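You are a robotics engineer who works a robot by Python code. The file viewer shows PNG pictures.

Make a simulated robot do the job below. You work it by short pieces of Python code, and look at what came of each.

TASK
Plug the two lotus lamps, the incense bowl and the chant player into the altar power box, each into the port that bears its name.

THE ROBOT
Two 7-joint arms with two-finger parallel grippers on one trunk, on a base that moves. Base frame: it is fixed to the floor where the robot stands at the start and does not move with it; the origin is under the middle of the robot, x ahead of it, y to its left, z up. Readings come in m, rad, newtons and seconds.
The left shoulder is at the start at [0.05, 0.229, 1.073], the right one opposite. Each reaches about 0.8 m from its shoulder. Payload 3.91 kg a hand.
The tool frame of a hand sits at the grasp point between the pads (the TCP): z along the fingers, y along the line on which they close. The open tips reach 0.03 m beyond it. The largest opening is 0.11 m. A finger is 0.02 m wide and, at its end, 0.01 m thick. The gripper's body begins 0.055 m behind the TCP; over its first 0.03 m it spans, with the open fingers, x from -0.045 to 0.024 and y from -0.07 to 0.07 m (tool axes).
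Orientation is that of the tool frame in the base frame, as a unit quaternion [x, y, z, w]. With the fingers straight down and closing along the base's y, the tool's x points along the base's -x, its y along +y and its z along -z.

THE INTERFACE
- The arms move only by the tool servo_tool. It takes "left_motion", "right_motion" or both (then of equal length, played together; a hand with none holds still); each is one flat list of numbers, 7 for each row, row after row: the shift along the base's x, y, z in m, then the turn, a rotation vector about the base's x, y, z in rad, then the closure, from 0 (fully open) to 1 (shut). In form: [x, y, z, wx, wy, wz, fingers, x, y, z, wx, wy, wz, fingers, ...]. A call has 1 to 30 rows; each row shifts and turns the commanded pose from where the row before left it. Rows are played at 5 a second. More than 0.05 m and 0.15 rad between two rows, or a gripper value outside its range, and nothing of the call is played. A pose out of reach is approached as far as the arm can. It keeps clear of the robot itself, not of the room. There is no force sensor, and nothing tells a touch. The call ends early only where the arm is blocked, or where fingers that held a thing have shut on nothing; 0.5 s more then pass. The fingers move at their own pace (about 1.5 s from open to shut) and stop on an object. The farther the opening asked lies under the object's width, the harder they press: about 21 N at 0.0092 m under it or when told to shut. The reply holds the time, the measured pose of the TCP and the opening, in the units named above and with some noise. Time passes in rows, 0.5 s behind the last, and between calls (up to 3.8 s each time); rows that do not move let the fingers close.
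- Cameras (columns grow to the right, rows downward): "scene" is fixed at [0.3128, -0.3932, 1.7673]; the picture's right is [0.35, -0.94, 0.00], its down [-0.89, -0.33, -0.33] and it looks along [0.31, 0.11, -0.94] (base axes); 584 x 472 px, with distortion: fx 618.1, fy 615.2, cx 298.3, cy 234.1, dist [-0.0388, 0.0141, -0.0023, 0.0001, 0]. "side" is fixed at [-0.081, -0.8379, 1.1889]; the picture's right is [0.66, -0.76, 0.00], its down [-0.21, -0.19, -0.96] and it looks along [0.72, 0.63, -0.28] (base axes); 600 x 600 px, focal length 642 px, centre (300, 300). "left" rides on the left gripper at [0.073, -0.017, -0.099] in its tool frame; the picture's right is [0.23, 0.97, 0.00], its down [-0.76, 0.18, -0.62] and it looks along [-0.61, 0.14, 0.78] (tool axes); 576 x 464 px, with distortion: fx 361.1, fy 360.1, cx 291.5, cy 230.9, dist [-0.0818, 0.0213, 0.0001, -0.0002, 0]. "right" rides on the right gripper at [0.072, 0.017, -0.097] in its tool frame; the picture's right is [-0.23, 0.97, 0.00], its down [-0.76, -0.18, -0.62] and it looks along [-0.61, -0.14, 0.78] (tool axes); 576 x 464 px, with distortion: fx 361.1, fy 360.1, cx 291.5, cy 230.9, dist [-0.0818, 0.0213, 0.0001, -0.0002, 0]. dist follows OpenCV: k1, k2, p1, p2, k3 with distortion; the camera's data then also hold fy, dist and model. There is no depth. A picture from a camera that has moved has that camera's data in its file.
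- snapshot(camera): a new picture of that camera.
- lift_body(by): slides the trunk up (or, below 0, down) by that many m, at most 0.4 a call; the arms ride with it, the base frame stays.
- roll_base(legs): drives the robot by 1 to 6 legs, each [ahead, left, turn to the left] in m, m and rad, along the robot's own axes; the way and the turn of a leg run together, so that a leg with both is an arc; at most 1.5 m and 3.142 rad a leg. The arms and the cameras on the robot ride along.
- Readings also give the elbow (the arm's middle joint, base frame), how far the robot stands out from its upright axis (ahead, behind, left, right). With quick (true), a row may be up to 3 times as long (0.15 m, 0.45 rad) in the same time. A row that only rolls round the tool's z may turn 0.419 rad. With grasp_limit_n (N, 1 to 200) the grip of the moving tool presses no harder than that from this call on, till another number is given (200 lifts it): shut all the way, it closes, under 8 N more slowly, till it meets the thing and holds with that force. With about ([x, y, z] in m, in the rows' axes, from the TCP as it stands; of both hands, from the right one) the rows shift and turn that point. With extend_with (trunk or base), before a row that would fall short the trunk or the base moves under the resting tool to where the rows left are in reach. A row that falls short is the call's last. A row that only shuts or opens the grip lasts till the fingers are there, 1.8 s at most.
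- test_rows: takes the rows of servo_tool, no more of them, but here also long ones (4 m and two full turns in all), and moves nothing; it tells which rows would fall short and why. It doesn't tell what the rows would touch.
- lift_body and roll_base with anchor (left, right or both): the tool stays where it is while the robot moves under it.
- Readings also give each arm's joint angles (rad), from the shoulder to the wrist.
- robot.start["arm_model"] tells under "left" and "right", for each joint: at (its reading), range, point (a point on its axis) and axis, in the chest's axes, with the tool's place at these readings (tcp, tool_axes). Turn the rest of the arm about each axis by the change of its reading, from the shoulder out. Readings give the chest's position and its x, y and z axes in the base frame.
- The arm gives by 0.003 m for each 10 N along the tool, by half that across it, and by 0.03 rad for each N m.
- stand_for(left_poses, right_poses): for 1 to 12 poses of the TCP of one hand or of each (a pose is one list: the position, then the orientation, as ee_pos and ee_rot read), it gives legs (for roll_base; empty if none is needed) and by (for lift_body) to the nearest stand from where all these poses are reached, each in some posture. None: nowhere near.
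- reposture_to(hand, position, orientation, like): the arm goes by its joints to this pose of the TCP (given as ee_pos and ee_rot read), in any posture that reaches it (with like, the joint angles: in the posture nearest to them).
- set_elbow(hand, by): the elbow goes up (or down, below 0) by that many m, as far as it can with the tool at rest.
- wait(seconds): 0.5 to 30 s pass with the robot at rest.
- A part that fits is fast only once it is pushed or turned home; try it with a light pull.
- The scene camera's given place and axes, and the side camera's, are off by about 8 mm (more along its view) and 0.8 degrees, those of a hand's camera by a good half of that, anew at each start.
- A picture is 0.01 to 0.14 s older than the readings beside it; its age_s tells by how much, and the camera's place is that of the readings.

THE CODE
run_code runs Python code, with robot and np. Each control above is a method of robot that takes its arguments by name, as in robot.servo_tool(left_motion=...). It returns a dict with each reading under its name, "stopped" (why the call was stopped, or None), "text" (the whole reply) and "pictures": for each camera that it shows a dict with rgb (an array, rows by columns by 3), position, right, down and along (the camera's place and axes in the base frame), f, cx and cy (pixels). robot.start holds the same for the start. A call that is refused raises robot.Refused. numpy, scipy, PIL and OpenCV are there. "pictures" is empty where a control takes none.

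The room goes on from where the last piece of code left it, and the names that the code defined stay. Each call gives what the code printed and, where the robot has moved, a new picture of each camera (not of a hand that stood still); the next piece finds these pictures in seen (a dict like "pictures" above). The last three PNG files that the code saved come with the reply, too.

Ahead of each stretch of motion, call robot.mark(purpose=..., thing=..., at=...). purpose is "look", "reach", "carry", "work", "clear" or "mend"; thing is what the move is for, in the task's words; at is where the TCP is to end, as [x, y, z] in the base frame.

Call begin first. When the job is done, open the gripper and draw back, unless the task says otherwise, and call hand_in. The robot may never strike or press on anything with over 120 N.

Request:
begin()

```text
The code runs in /workdir/runs/start0.
clock: 0.0
left_ee_pos: [0.3491, -0.0543, 1.1301]
left_ee_rot: [-0.001, 1.0, 0.0, 0.0]
left_opening: 0.1101
left_joint angles: [1.955, 0.031, -1.192, 1.471, -1.197, 1.97, -1.552]
left_elbow: [0.3389, 0.2204, 1.1971]
right_ee_pos: [0.3258, -0.354, 1.0768]
right_ee_rot: [0.001, 1.0, 0.0, 0.0]
right_opening: 0.1101
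right_joint angles: [-0.035, 2.011, 0.452, 2.016, -0.991, 1.717, -2.541]
right_elbow: [0.0734, -0.5058, 1.212]
trunk travel left (down, up): [-0.293, 0.21]
robot x, y, heading: [-0.0024, 0.0042, -0.001]
stands out: [0.405, 0.295, 0.295, 0.579]
chest position: [0.0004, 0.0001, 1.0734]
chest axes: [[1.0, 0.0, 0.0], [0.0, 1.0, 0.0], [0.0, 0.0, 1.0]]
at 0 s; pictures: scene, right, left, side
```

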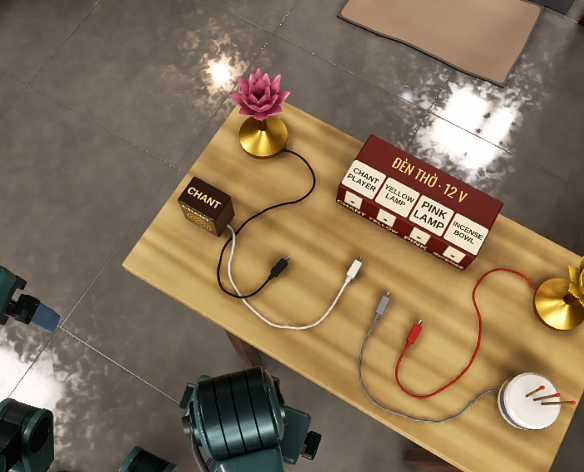

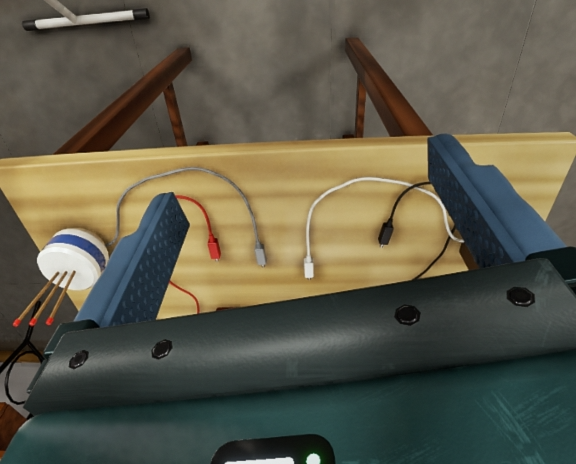

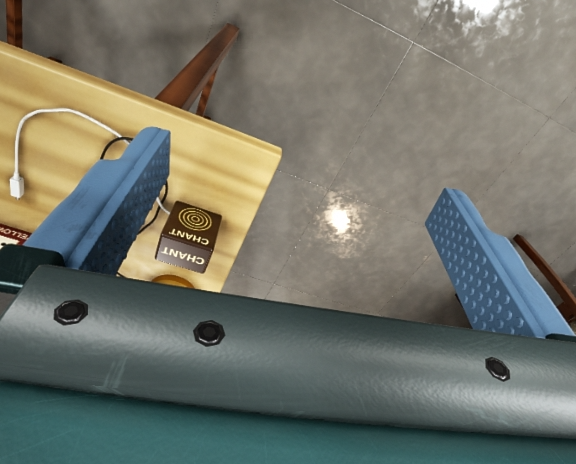

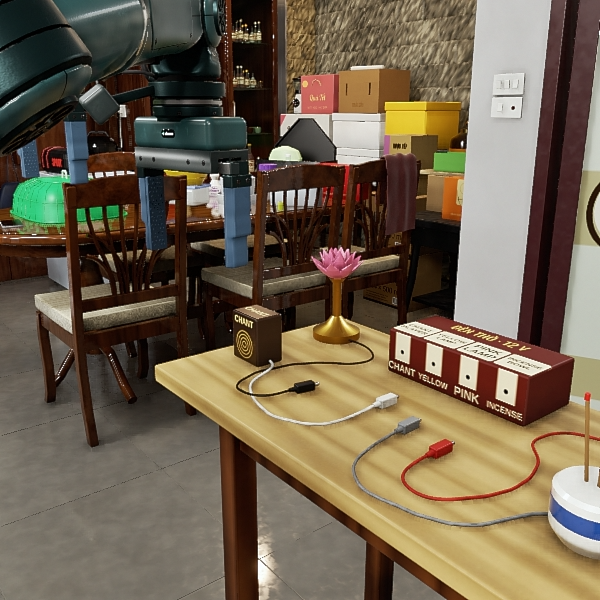

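```python
import cv2, json
from PIL import Image
st=robot.start
print(st.keys())
print(st['text'])
print(st['arm_model'])
for k,p in st['pictures'].items():
    print(k,{a:(b if a!='rgb' else b.shape) for a,b in p.items()})
def crop(p,box,s,name,interp=cv2.INTER_CUBIC):
    im=p['rgb'] if isinstance(p,dict) else p
    x0,y0,x1,y1=box
    c=cv2.resize(np.ascontiguousarray(im[y0:y1,x0:x1]),None,fx=s,fy=s,interpolation=interp)
    Image.fromarray(np.clip(c,0,255).astype(np.uint8)).save(name)
crop(st['pictures']['scene'],(160,40,584,460),3,'a.png')
crop(st['pictures']['side'],(200,230,600,570),3,'b.png')
```

```text
dict_keys(['stopped', 'text', 'clock', 'left_ee_pos', 'left_ee_rot', 'left_opening', 'left_joint angles', 'left_elbow', 'right_ee_pos', 'right_ee_rot', 'right_opening', 'right_joint angles', 'right_elbow', 'trunk travel left (down, up)', 'robot x, y, heading', 'stands out', 'chest position', 'chest axes', 'pictures', 'arm_model'])
clock: 0.0
left_ee_pos: [0.3491, -0.0543, 1.1301]
left_ee_rot: [-0.001, 1.0, 0.0, 0.0]
left_opening: 0.1101
left_joint angles: [1.955, 0.031, -1.192, 1.471, -1.197, 1.97, -1.552]
left_elbow: [0.3389, 0.2204, 1.1971]
right_ee_pos: [0.3258, -0.354, 1.0768]
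right_ee_rot: [0.001, 1.0, 0.0, 0.0]
right_opening: 0.1101
right_joint angles: [-0.035, 2.011, 0.452, 2.016, -0.991, 1.717, -2.541]
right_elbow: [0.0734, -0.5058, 1.212]
trunk travel left (down, up): [-0.293, 0.21]
robot x, y, heading: [-0.0024, 0.0042, -0.001]
stands out: [0.405, 0.295, 0.295, 0.579]
chest position: [0.0004, 0.0001, 1.0734]
chest axes: [[1.0, 0.0, 0.0], [0.0, 1.0, 0.0], [0.0, 0.0, 1.0]]
{'left': {'at': [1.9539, 0.03176, -1.19171, 1.47131, -1.19677, 1.971, -1.5509], 'range': [[-1.15192, 2.96706], [-0.40143, 2.56563], [-2.56563, 2.56563], [0.03491, 2.51327], [-2.86234, 2.86234], [-2.00713, 2.00713], [-3.00197, 3.00197]], 'point': [[0.05, 0.1646, 0.0], [0.05, 0.229, 0.0], [0.1362, 0.232, 0.0347], [0.3352, 0.2203, 0.1229], [0.3521, 0.1344, 0.167], [0.3483, -0.0535, 0.2465], [0.3483, -0.0535, 0.1915]], 'axis': [[0.0, -1.0, 0.0], [-0.3738, 0.0, 0.9275], [-0.927, -0.0318, -0.3736], [0.3582, -0.3699, -0.8572], [0.0184, 0.9208, -0.3896], [0.9998, -0.0199, 0.0001], [-0.0001, 0.0, 1.0]], 'slides': [False, False, False, False, False, False, False], 'tcp': [0.3483, -0.0535, 0.0565], 'tool_axes': [[-1.0, 0.0, -0.0001], [0.0, 1.0, 0.0], [0.0001, 0.0, -1.0]]}, 'right': {'at': [-0.03438, 2.01079, 0.45256, 2.01638, -0.99205, 1.71671, -2.5412], 'range': [[-1.15192, 2.96706], [-0.40143, 2.56563], [-2.56563, 2.56563], [0.03491, 2.51327], [-2.86234, 2.86234], [-2.00713, 2.00713], [-3.00197, 3.00197]], 'point': [[0.05, -0.1646, 0.0], [0.05, -0.229, 0.0], [0.0514, -0.3131, 0.0396], [0.0728, -0.5057, 0.1392], [0.1593, -0.4669, 0.164], [0.326, -0.3531, 0.1937], [0.326, -0.3531, 0.1387]], 'axis': [[0.0, -1.0, 0.0], [-0.9994, 0.0, 0.0344], [0.0146, -0.9048, 0.4257], [-0.4091, 0.383, 0.8282], [0.817, 0.558, 0.1454], [-0.564, 0.8258, -0.0001], [0.0001, 0.0, -1.0]], 'slides': [False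, False, False, False, False, False, False], 'tcp': [0.326, -0.3531, 0.0037], 'tool_axes': [[-1.0, 0.0011, -0.0001], [0.0011, 1.0, 0.0], [0.0001, 0.0, -1.0]]}}
scene {'position': array([ 0.3128, -0.3932,  1.7673]), 'right': array([ 0.3474, -0.9377,  0.    ]), 'down': array([-0.8858, -0.3281, -0.3283]), 'along': array([ 0.3078,  0.114 , -0.9446]), 'f': 618.1, 'cx': 298.3, 'cy': 234.1, 'fy': 615.2, 'dist': array([-0.0388,  0.0141, -0.0023,  0.0001,  0.    ]), 'model': 'radial', 'age_s': 0.086, 'rgb': (472, 584, 3)}
right {'position': array([ 0.2545, -0.3362,  1.1741]), 'right': array([ 2.269e-01,  9.739e-01, -5.000e-04]), 'down': array([ 0.7619, -0.1772,  0.623 ]), 'along': array([ 0.6066, -0.1417, -0.7823]), 'f': 361.1, 'cx': 291.5, 'cy': 230.9, 'fy': 360.1, 'dist': array([-0.0818,  0.0213,  0.0001, -0.0002,  0.    ]), 'model': 'radial', 'age_s': 0.026, 'rgb': (464, 576, 3)}
left {'position': array([ 0.2757, -0.0703,  1.2299]), 'right': array([-2.289e-01,  9.734e-01, -6.000e-04]), 'down': array([0.7596, 0.1789, 0.6253]), 'along': array([ 0.6088,  0.1427, -0.7804]), 'f': 361.1, 'cx': 291.5, 'cy': 230.9, 'fy': 360.1, 'dist': array([-0.0818,  0.0213,  0.0001, -0.0002,  0.    ]), 'model': 'radial', 'age_s': 0.034, 'rgb': (464, 576, 3)}
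side {'position': array([-0.081 , -0.8379,  1.1889]), 'right': array([ 0.6556, -0.7551,  0.    ]), 'down': array([-0.2142, -0.186 , -0.9589]), 'along': array([ 0.7241,  0.6286, -0.2837]), 'f': 641.8, 'cx': 300.0, 'cy': 300.0, 'age_s': 0.114, 'rgb': (600, 600, 3)}
at 0 s; pictures: a.png, b.png
```

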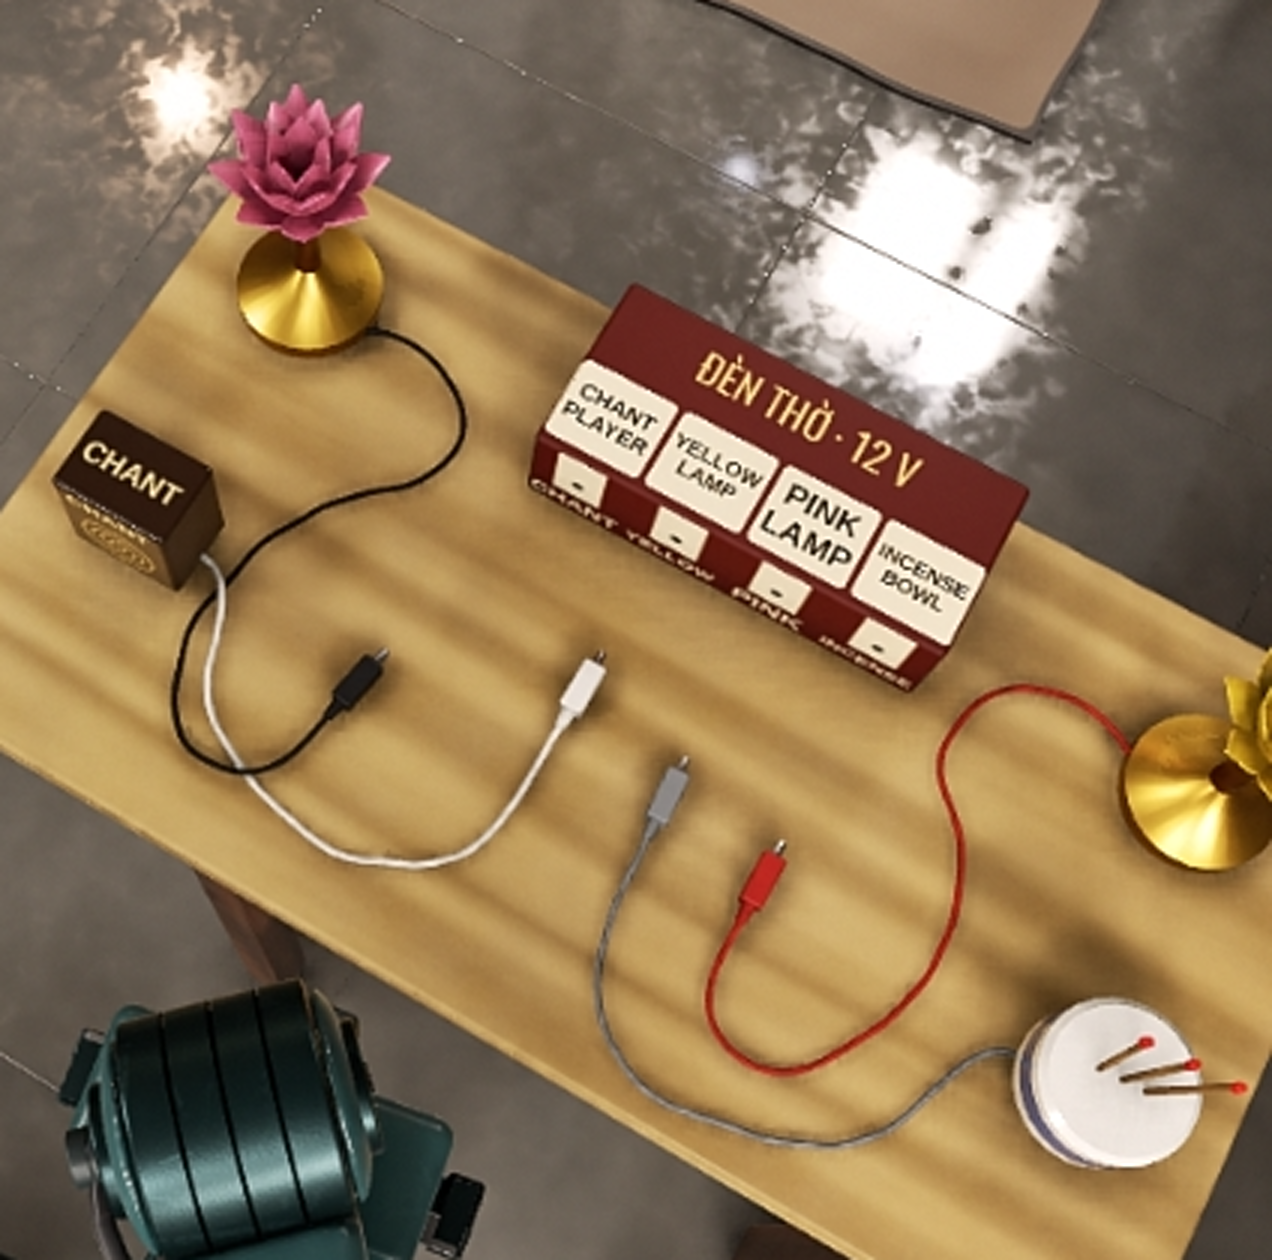

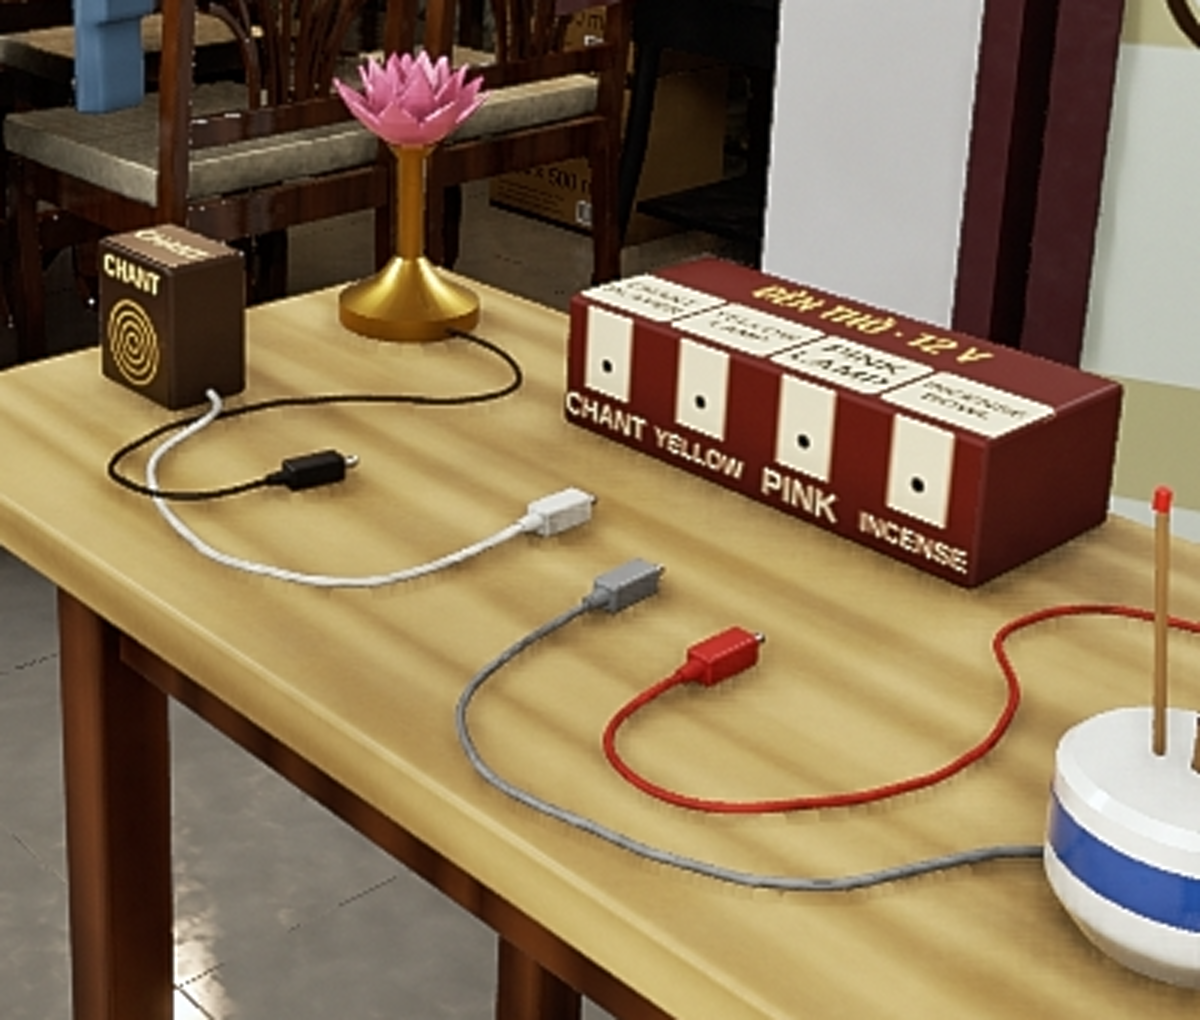

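```python
def snap(cam,n=6):
    ims=[];P=[]
    for i in range(n):
        r=robot.snapshot(camera=cam)
        p=r['pictures'][cam]; ims.append(p['rgb'].astype(np.float32)); P.append(p)
    q=dict(P[-1]); q['rgb']=np.mean(ims,0)
    for k in ['position','right','down','along']:
        q[k]=np.mean([p[k] for p in P],0)
    q['last']=r
    return q
S0={c:snap(c,8) for c in ['scene','side','right','left']}
print(S0['right']['last']['text'])
print({k:v for k,v in S0['right'].items() if k not in('rgb','last')})
crop(S0['scene'],(320,120,520,290),6,'a.png')
crop(S0['side'],(380,300,590,440),6,'b.png')
crop(S0['right'],(180,190,420,300),5,'c.png')
```

```text
taken
{'position': array([ 0.2545, -0.3362,  1.1741]), 'right': array([ 2.269e-01,  9.739e-01, -5.000e-04]), 'down': array([ 0.7619, -0.1772,  0.623 ]), 'along': array([ 0.6066, -0.1417, -0.7823]), 'f': 361.1, 'cx': 291.5, 'cy': 230.9, 'fy': 360.1, 'dist': array([-0.0818,  0.0213,  0.0001, -0.0002,  0.    ]), 'model': 'radial', 'age_s': 0.026}
at 0 s; pictures: a.png, b.png, c.png
```

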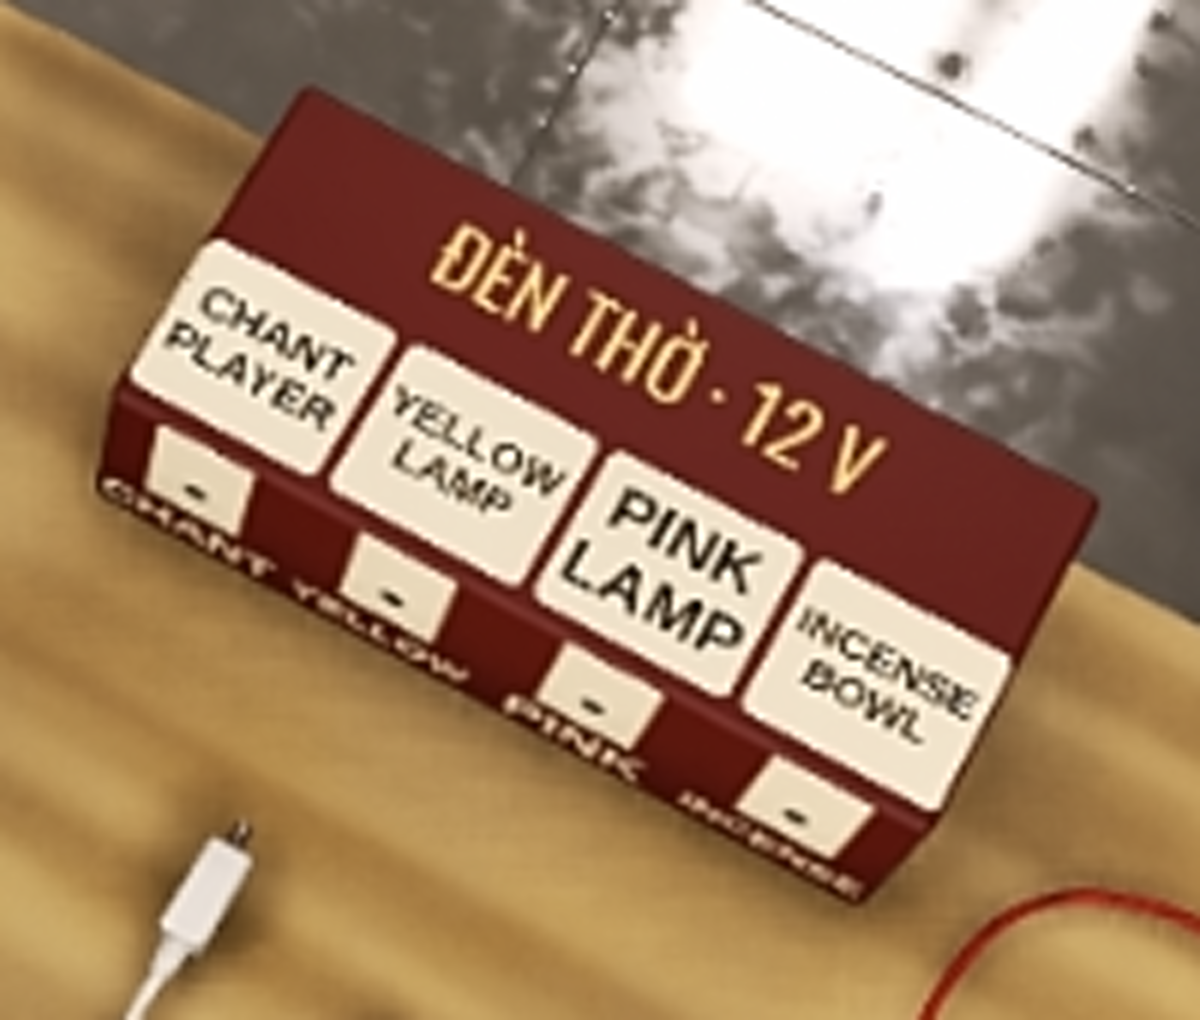

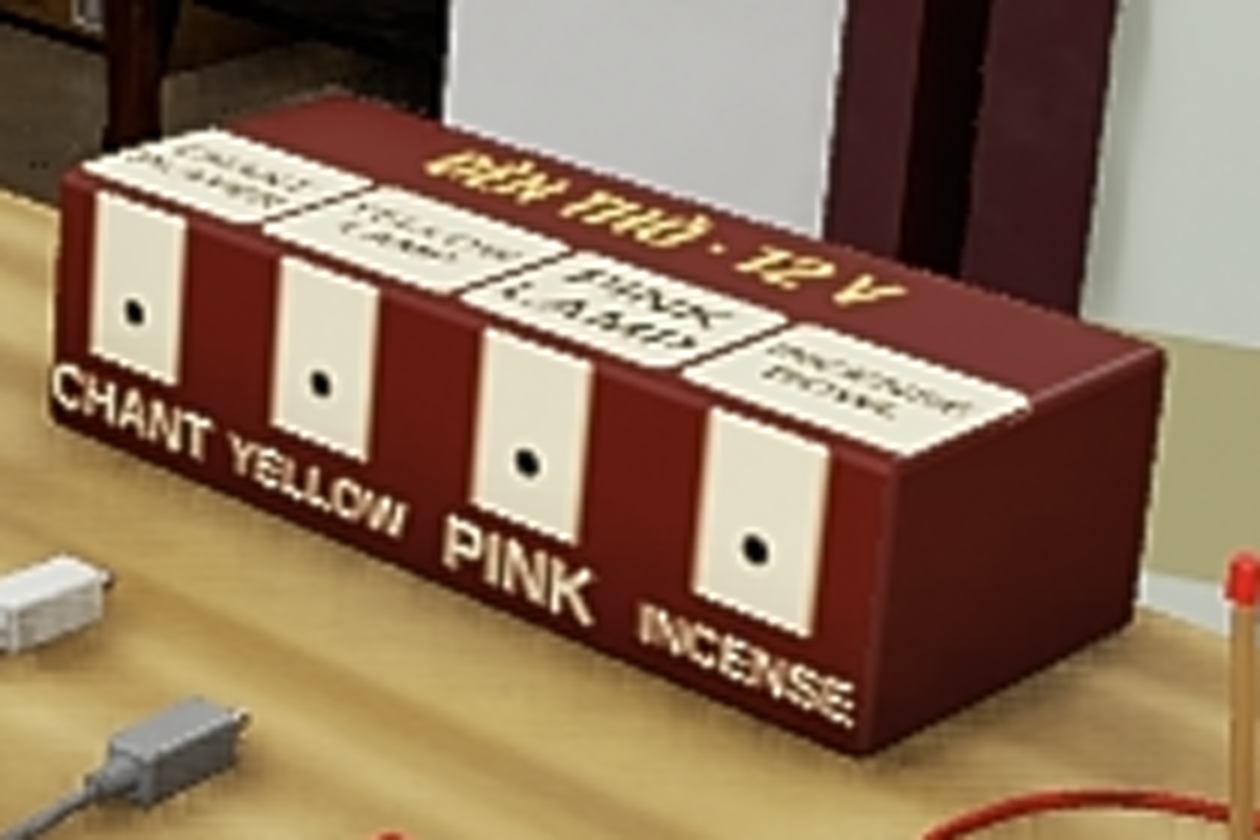

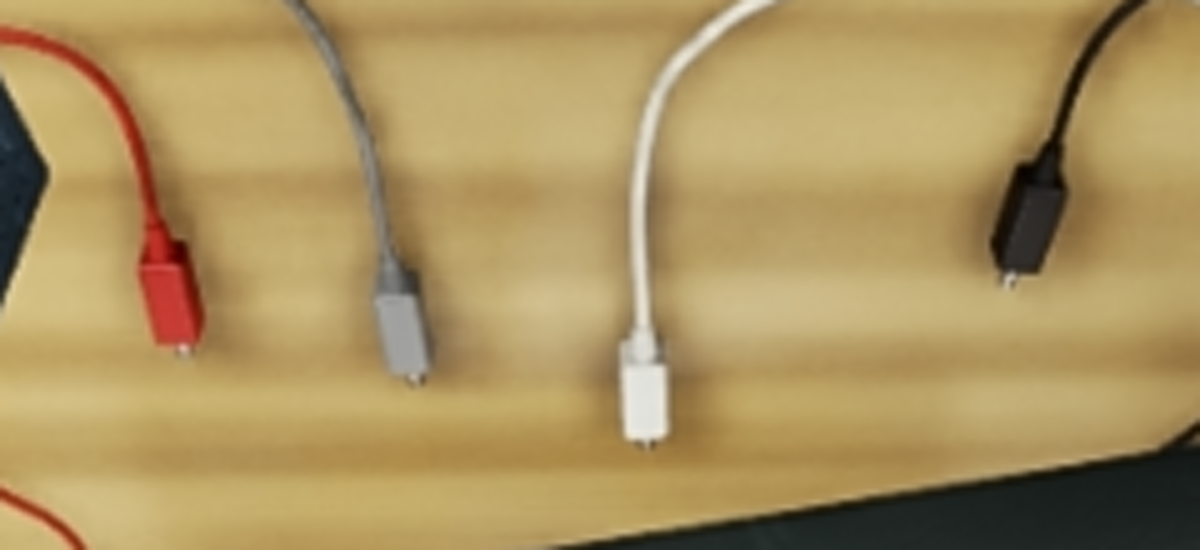

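```python
print(np.abs(S0['side']['rgb']-st['pictures']['side']['rgb']).mean())
def gcrop(p,box,s,name=None,step=10,pts=None):
    im=p['rgb'] if isinstance(p,dict) else p
    x0,y0,x1,y1=box
    c=cv2.resize(np.ascontiguousarray(im[y0:y1,x0:x1]).astype(np.float32),None,fx=s,fy=s,interpolation=cv2.INTER_CUBIC)
    c=np.ascontiguousarray(np.clip(c,0,255).astype(np.uint8))
    for x in range((x0//step+1)*step,x1,step):
        X=int((x-x0+.5)*s); cv2.line(c,(X,0),(X,8),(0,255,255),1); cv2.putText(c,str(x),(X-12,20),0,.4,(0,255,255),1)
    for y in range((y0//step+1)*step,y1,step):
        Y=int((y-y0+.5)*s); cv2.line(c,(0,Y),(8,Y),(0,255,255),1); cv2.putText(c,str(y),(10,Y+4),0,.4,(0,255,255),1)
    if pts is not None:
        for u,v in pts:
            cv2.circle(c,(int(round(((u-x0+.5)*s-.5)*16)),int(round(((v-y0+.5)*s-.5)*16))),32,(0,255,0),-1,cv2.LINE_AA,4)
    if name: Image.fromarray(c).save(name)
    return c
gcrop(S0['scene'],(260,240,440,360),7,'a.png')
gcrop(S0['side'],(280,370,470,470),7,'b.png')
gcrop(S0['right'],(195,210,405,290),7,'c.png')
```

```text
0.6388733
at 0 s; pictures: a.png, b.png, c.png
```

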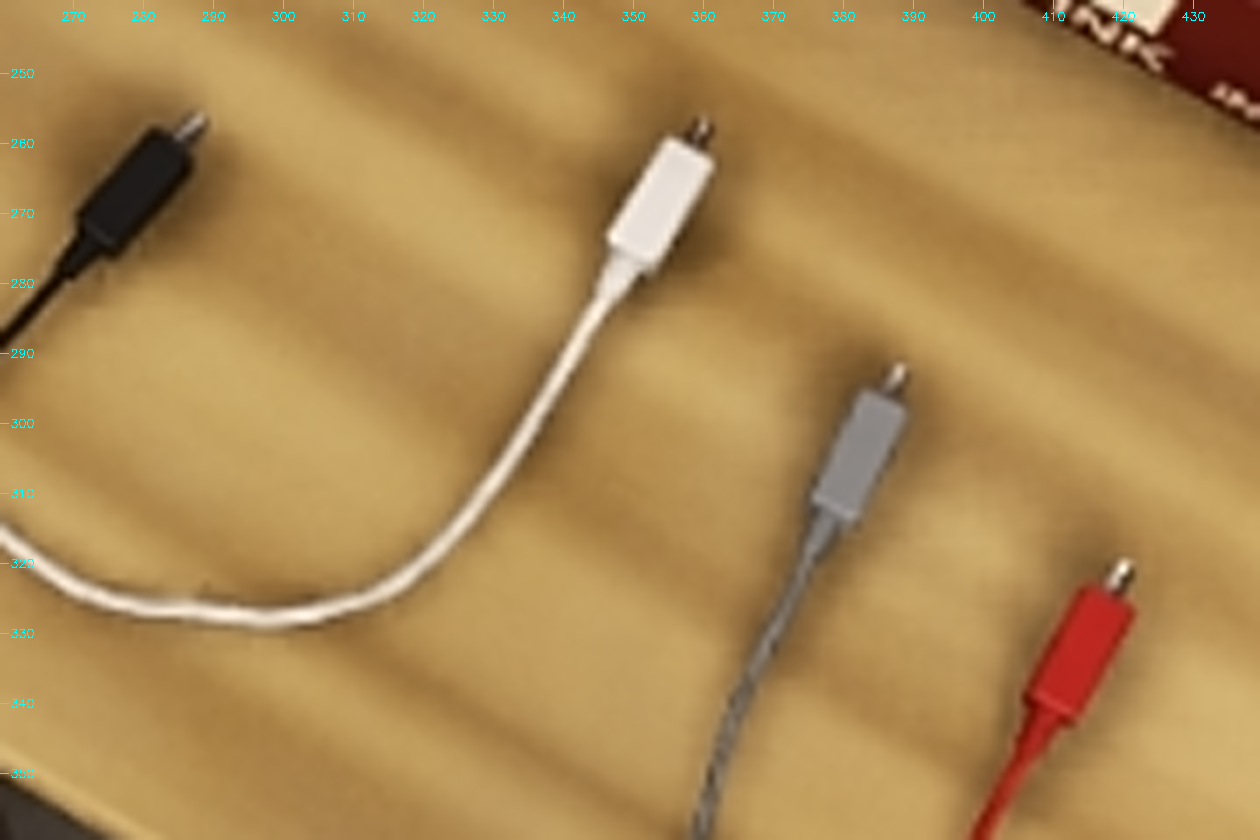

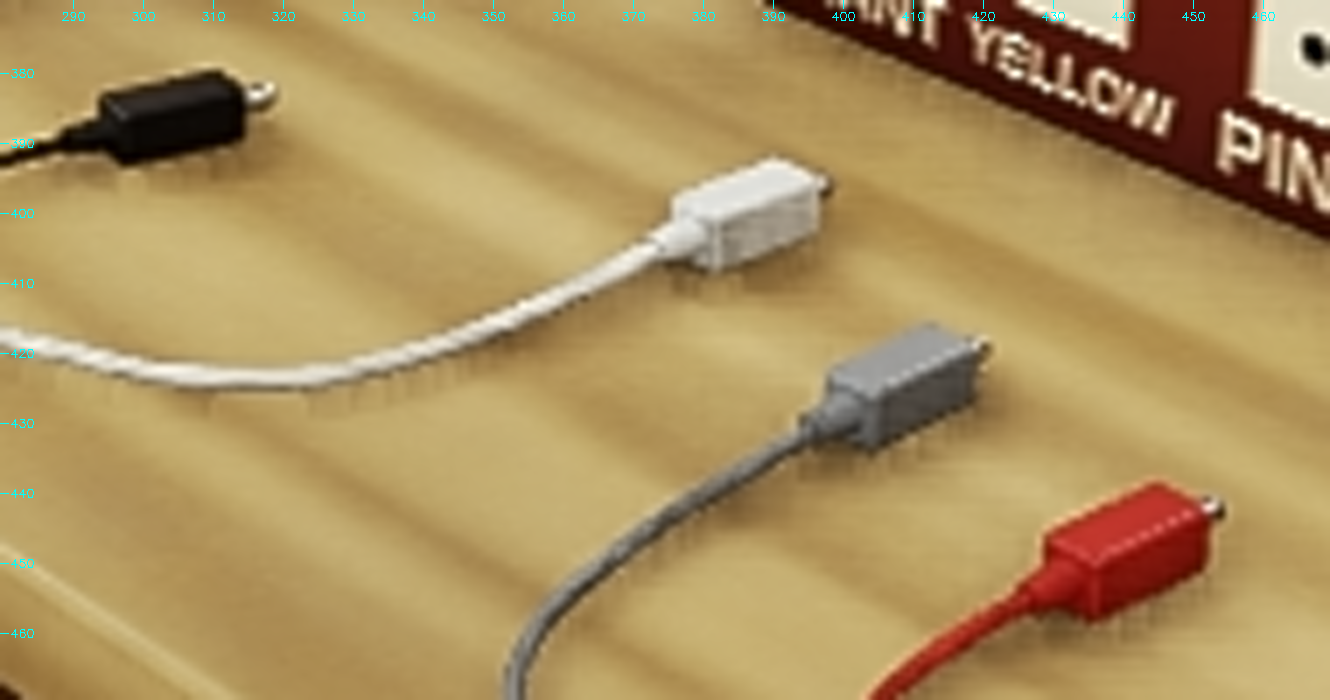

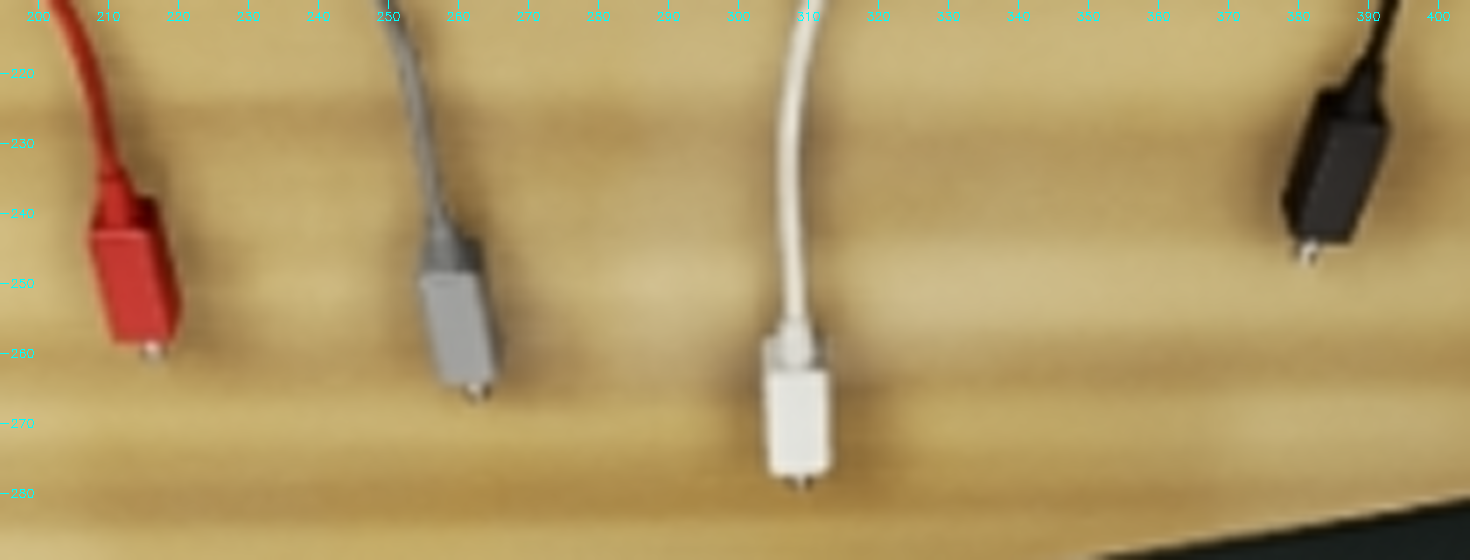

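```python
from scipy.spatial.transform import Rotation as Rot
from scipy.optimize import least_squares
np.set_printoptions(precision=4,suppress=True,linewidth=160)
def camR(p):
    M=np.stack([p['right'],p['down'],p['along']],1)
    U,_,Vt=np.linalg.svd(M); return U@Vt
def campose(p,d=None):
    R=camR(p); t=np.array(p['position'],float)
    if d is not None:
        t=t+R@d[:3]; R=R@Rot.from_rotvec(d[3:6]).as_matrix()
    return R,t
def intr(p):
    return np.array([[p['f'],0,p['cx']],[0,p.get('fy',p['f']),p['cy']],[0,0,1.]]),np.array(p.get('dist',np.zeros(5)),float)
def projc(p,Xc):
    K,D=intr(p); x=Xc[...,0]/Xc[...,2]; y=Xc[...,1]/Xc[...,2]; r2=x*x+y*y
    k=1+D[0]*r2+D[1]*r2*r2
    xd=x*k+2*D[2]*x*y+D[3]*(r2+2*x*x); yd=y*k+D[2]*(r2+2*y*y)+2*D[3]*x*y
    return np.stack([K[0,0]*xd+K[0,2],K[1,1]*yd+K[1,2]],-1)
def proj(p,X,d=None):
    R,t=campose(p,d); return projc(p,(np.asarray(X,float)-t)@R)
def ray(p,uv,d=None):
    R,t=campose(p,d); K,D=intr(p)
    n=cv2.undistortPointsIter(np.array([[uv]],float),K,D,None,None,(3,50,1e-10))[0,0] if hasattr(cv2,'undistortPointsIter') else cv2.undistortPoints(np.array([[uv]],float),K,D)[0,0]
    v=R@np.array([n[0],n[1],1]); return t,v/np.linalg.norm(v)
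def tri(rays):
    A=np.zeros((3,3));b=np.zeros(3)
    for t,v in rays:
        M=np.eye(3)-np.outer(v,v);A+=M;b+=M@t
    X=np.linalg.solve(A,b)
    return X,[round(float(np.linalg.norm(np.cross(X-t,v))),4) for t,v in rays]
def onz(p,uv,z,d=None):
    t,v=ray(p,uv,d); return t+v*(z-t[2])/v[2]
def uc(box,s): return lambda X,Y:(box[0]+(X+.5)/s-.5,box[1]+(Y+.5)/s-.5)
a=uc((260,240),7);b=uc((280,370),7);c=uc((195,210),7)
a6=uc((320,120),6);b6=uc((380,300),6)
# top face corners: front-left, front-right, back-right, back-left
OBS={
'white_FL':{'scene':a(669,135),'side':b(773,157),'right':c(831,470)},
'white_FR':{'scene':a(715,160),'side':b(821,177),'right':c(769,474)},
'white_BR':{'scene':a(655,262),'side':b(718,220),'right':c(767,371)},
'white_BL':{'scene':a(607,236),'side':b(672,198),'right':c(830,369)},
'grey_FL':{'scene':a(862,388),'side':b(930,322),'right':c(499,382)},
'grey_FR':{'scene':a(909,408),'side':b(979,345),'right':c(439,385)},
'grey_BR':{'scene':a(858,518),'side':b(874,397),'right':c(418,274)},
'grey_BL':{'scene':a(812,495),'side':b(826,373),'right':c(480,271)},
'red_FL':{'scene':a(1086,582),'side':b(1160,480),'right':c(172,341)},
'red_FR':{'scene':a(1135,606),'side':b(1211,507),'right':c(112,344)},
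'red_BR':{'scene':a(1077,717),'side':b(1096,564),'right':c(88,234)},
'red_BL':{'scene':a(1026,692),'side':b(1045,535),'right':c(148,231)},
'black_FL':{'scene':a(155,125),'side':b(215,68),'right':c(1350,243)},
'black_FR':{'scene':a(196,155),'side':b(246,87),'right':c(1293,238)},
'black_BR':{'scene':a(119,246),'side':b(125,113),'right':c(1332,116)},
'black_BL':{'scene':a(77,213),'side':b(98,93),'right':c(1391,121)},
'p0':{'scene':a6(195,492),'side':b6(134,312)},
'p1':{'scene':a6(392,598),'side':b6(321,384)},
'p2':{'scene':a6(593,706),'side':b6(527,463)},
'p3':{'scene':a6(796,816),'side':b6(755,550)},
'box_TFL':{'scene':a6(115,388),'side':b6(62,170)},
'box_TFR':{'scene':a6(938,826),'side':b6(892,468)},
'box_TBR':{'scene':a6(1103,497),'side':b6(1167,345)},
'box_TBL':{'scene':a6(307,83),'side':b6(335,90)},
'box_BFR':{'scene':a6(860,907),'side':b6(863,758)},
'box_BFL':{'scene':a6(95,492),'side':b6(52,420)},
}
for k,o in OBS.items():
    print(k,*tri([ray(S0[cn],uv) for cn,uv in o.items()]))
gcrop(S0['side'],(0,100,280,400),4,'a.png')
gcrop(S0['left'],(0,100,300,300),4,'b.png')
gcrop(S0['scene'],(0,160,260,350),5,'c.png')
```

```text
white_FL [ 0.6211 -0.3872  0.8114] [0.0097, 0.0061, 0.004]
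white_FR [ 0.6191 -0.3995  0.8116] [0.0101, 0.0064, 0.0042]
white_BR [ 0.5915 -0.3941  0.8106] [0.0099, 0.0061, 0.0043]
white_BL [ 0.5936 -0.3818  0.8108] [0.01, 0.0062, 0.0043]
grey_FL [ 0.5806 -0.4473  0.8109] [0.0101, 0.007, 0.0043]
grey_FR [ 0.5795 -0.4588  0.8105] [0.0099, 0.0066, 0.0043]
grey_BR [ 0.5512 -0.4549  0.8097] [0.009, 0.006, 0.0041]
grey_BL [ 0.5529 -0.4434  0.8098] [0.0091, 0.0062, 0.004]
red_FL [ 0.556  -0.5078  0.81  ] [0.0099, 0.0073, 0.0043]
red_FR [ 0.5541 -0.5194  0.81  ] [0.0094, 0.0067, 0.0044]
red_BR [ 0.5261 -0.5138  0.8094] [0.009, 0.0061, 0.0049]
red_BL [ 0.5279 -0.5022  0.8096] [0.0098, 0.0069, 0.0048]
black_FL [ 0.5819 -0.2768  0.8126] [0.0111, 0.0045, 0.007]
black_FR [ 0.5784 -0.2878  0.8126] [0.0107, 0.0047, 0.0065]
black_BR [ 0.5515 -0.2785  0.8126] [0.0102, 0.0042, 0.0062]
black_BL [ 0.5556 -0.2673  0.8122] [0.0108, 0.0043, 0.0067]
p0 [ 0.705  -0.3498  0.8355] [0.0084, 0.0084]
p1 [ 0.6942 -0.4095  0.835 ] [0.0083, 0.0083]
p2 [ 0.6832 -0.4693  0.8347] [0.0082, 0.0082]
p3 [ 0.6722 -0.5289  0.8345] [0.0083, 0.0083]
box_TFL [ 0.7135 -0.3215  0.865 ] [0.008, 0.008]
box_TFR [ 0.6704 -0.5588  0.8631] [0.0068, 0.0068]
box_TBR [ 0.7745 -0.578   0.864 ] [0.0087, 0.0087]
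box_TBL [ 0.818  -0.3413  0.8651] [0.0082, 0.0082]
box_BFR [ 0.6678 -0.5582  0.796 ] [0.0088, 0.0088]
box_BFL [ 0.712  -0.3215  0.7961] [0.009, 0.009]
at 0 s; pictures: a.png, b.png, c.png
```

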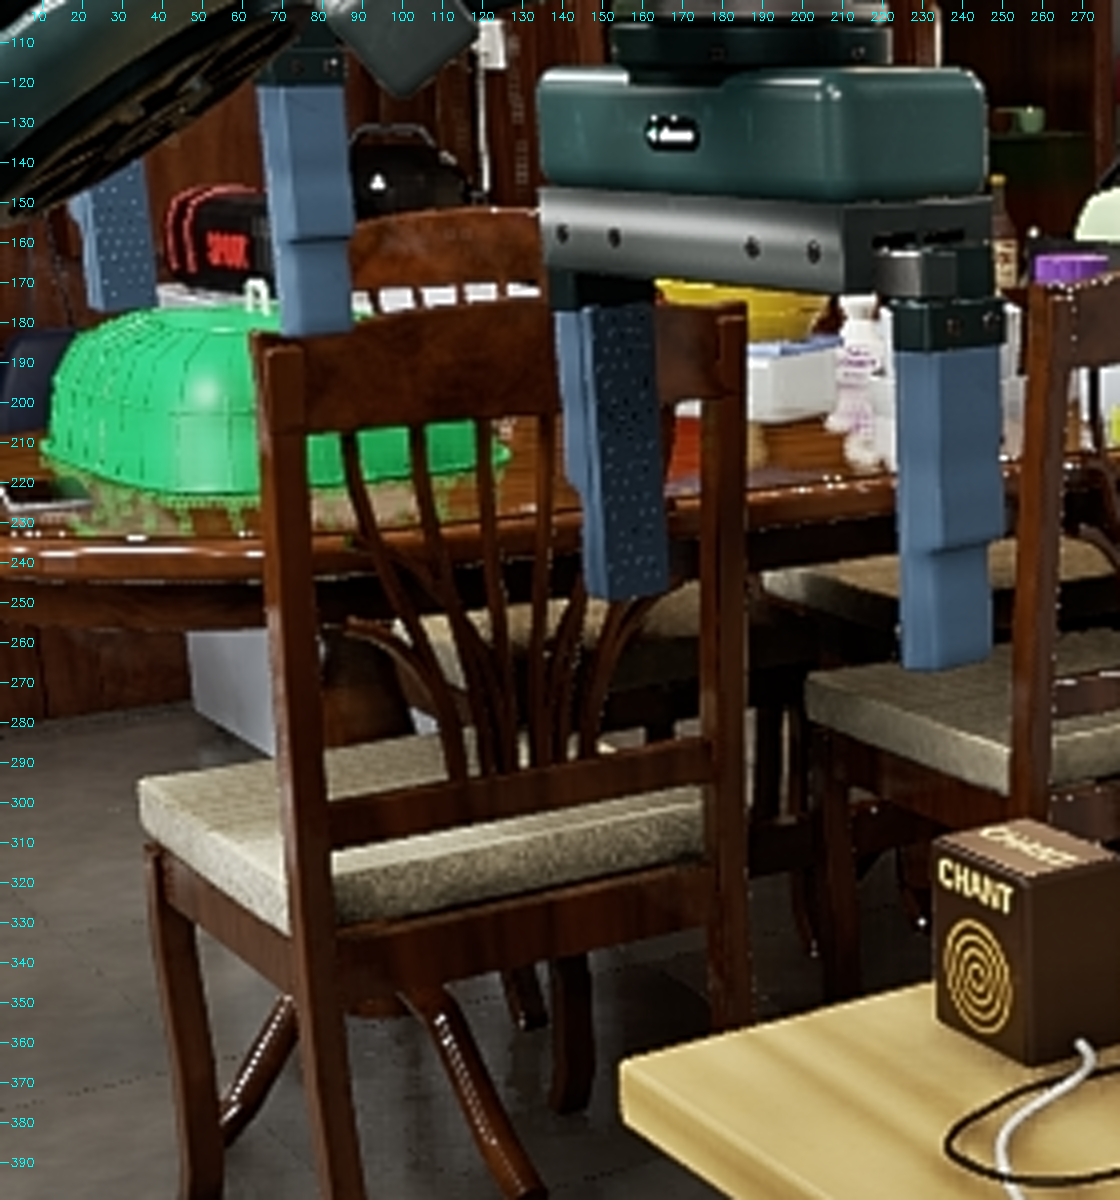

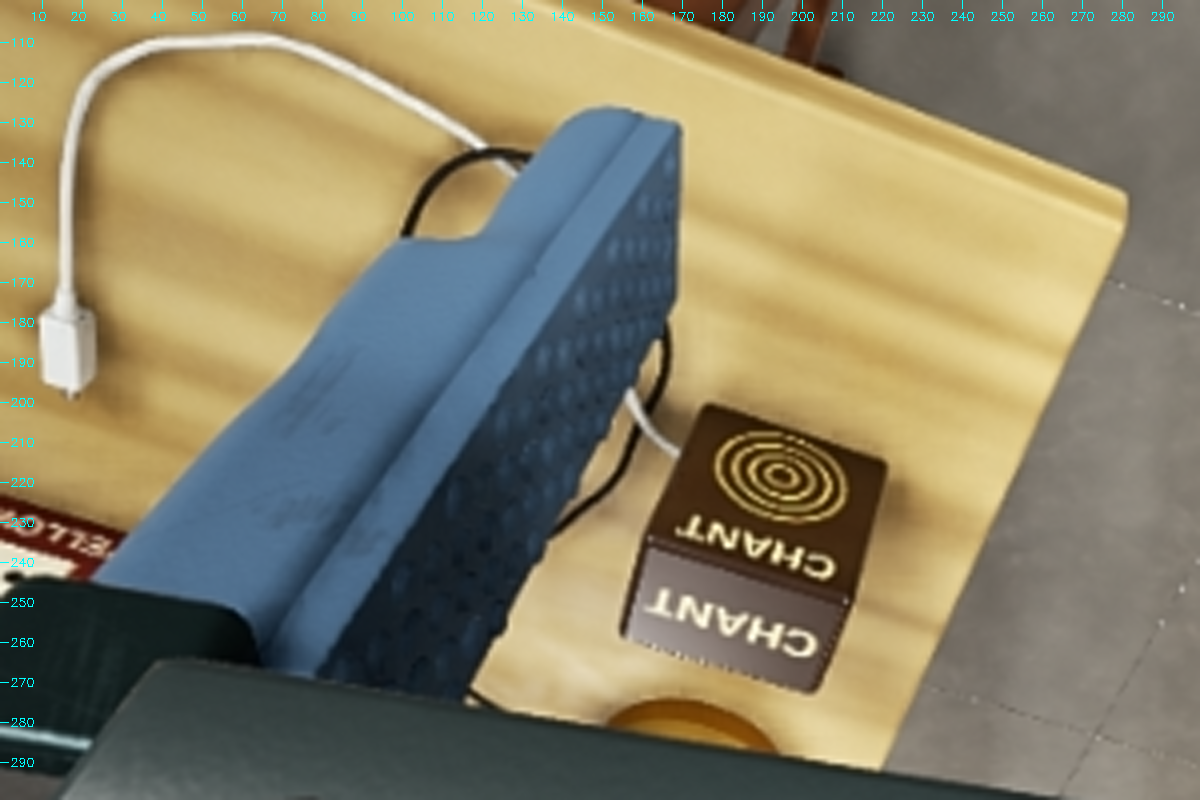

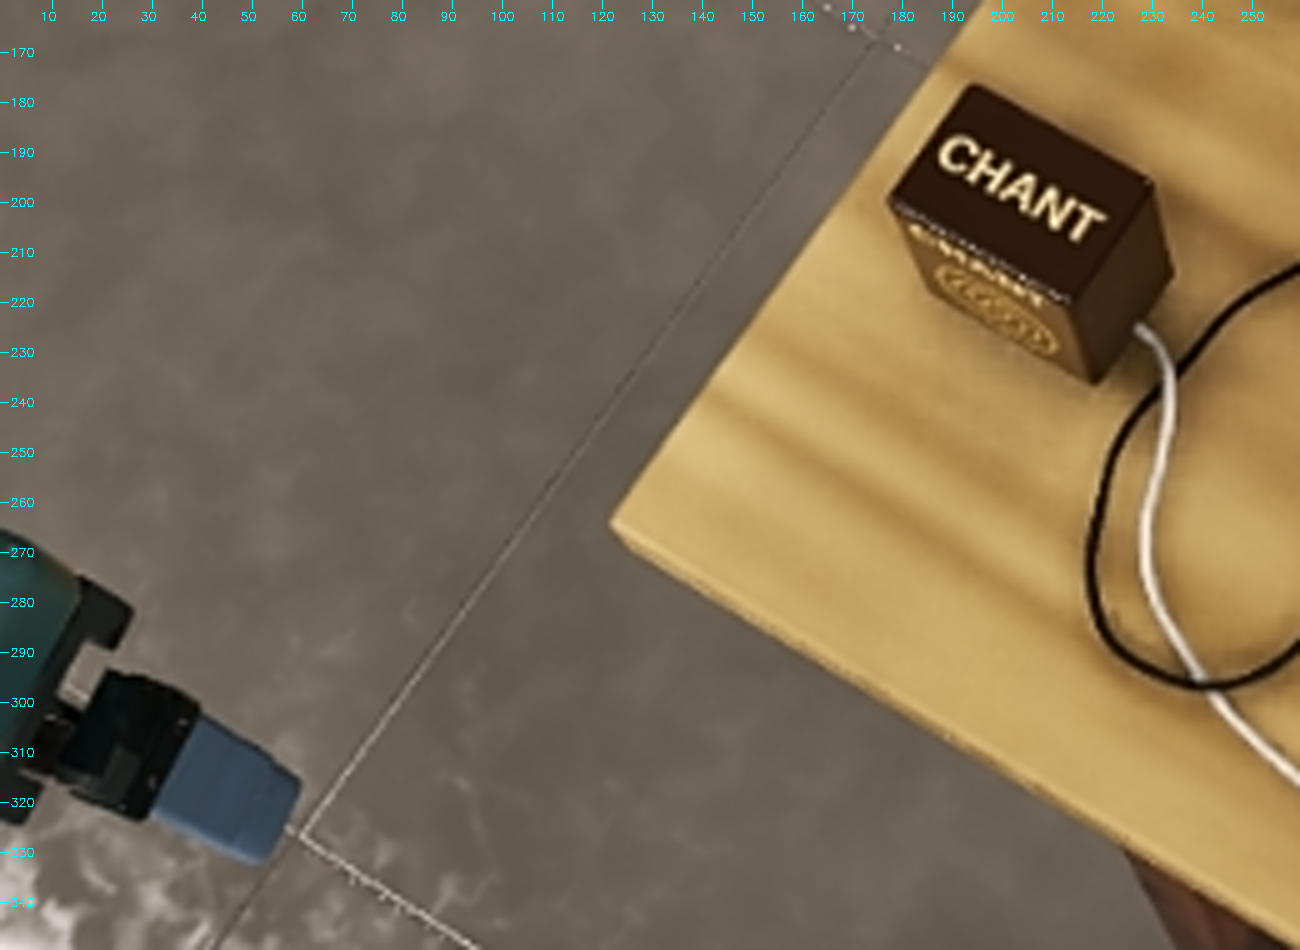

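```python
def T_of(r,h): return Rot.from_quat(r[h+'_ee_rot']).as_matrix(),np.array(r[h+'_ee_pos'],float)
def tips(r,h):
    R,t=T_of(r,h); o=r[h+'_opening']/2
    return np.array([[sx*.01,sy*o,.03] for sy in(-1,1) for sx in (1,-1)])@R.T+t
for cn in ['right','side']: print(cn,proj(S0[cn],tips(st,'right')))
for cn in ['left','side','scene']: print(cn,proj(S0[cn],tips(st,'left')))
A=gcrop(S0['right'],(110,170,210,270),6,pts=proj(S0['right'],tips(st,'right')))
B=gcrop(S0['right'],(400,115,500,215),6,pts=proj(S0['right'],tips(st,'right')))
C=gcrop(S0['left'],(100,110,200,210),6,pts=proj(S0['left'],tips(st,'left')))
D=gcrop(S0['left'],(400,170,500,270),6,pts=proj(S0['left'],tips(st,'left')))
Image.fromarray(np.vstack([np.hstack([A,B]),np.hstack([C,D])])).save('a.png')
gcrop(S0['side'],(130,160,270,280),8,'b.png',pts=proj(S0['side'],tips(st,'right')))
gcrop(S0['right'],(0,0,576,464),2,'c.png',step=50)
```

```text
right [[153.353  183.1027]
 [173.4354 220.7439]
 [427.0185 125.7851]
 [427.2975 171.9023]]
side [[231.4427 269.3843]
 [246.8535 265.6201]
 [158.6637 252.8066]
 [174.0496 249.7778]]
left [[153.0126 125.9199]
 [152.9219 171.0294]
 [421.6876 182.5634]
 [402.3979 219.4918]]
side [[ 76.152  185.5921]
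 [ 90.6703 184.227 ]
 [ 31.7932 179.5061]
 [ 45.8993 178.3507]]
scene [[ 63.1398 327.2103]
 [ 71.3748 310.443 ]
 [-24.2123 292.9949]
 [-15.4349 276.871 ]]
at 0 s; pictures: a.png, b.png, c.png
```

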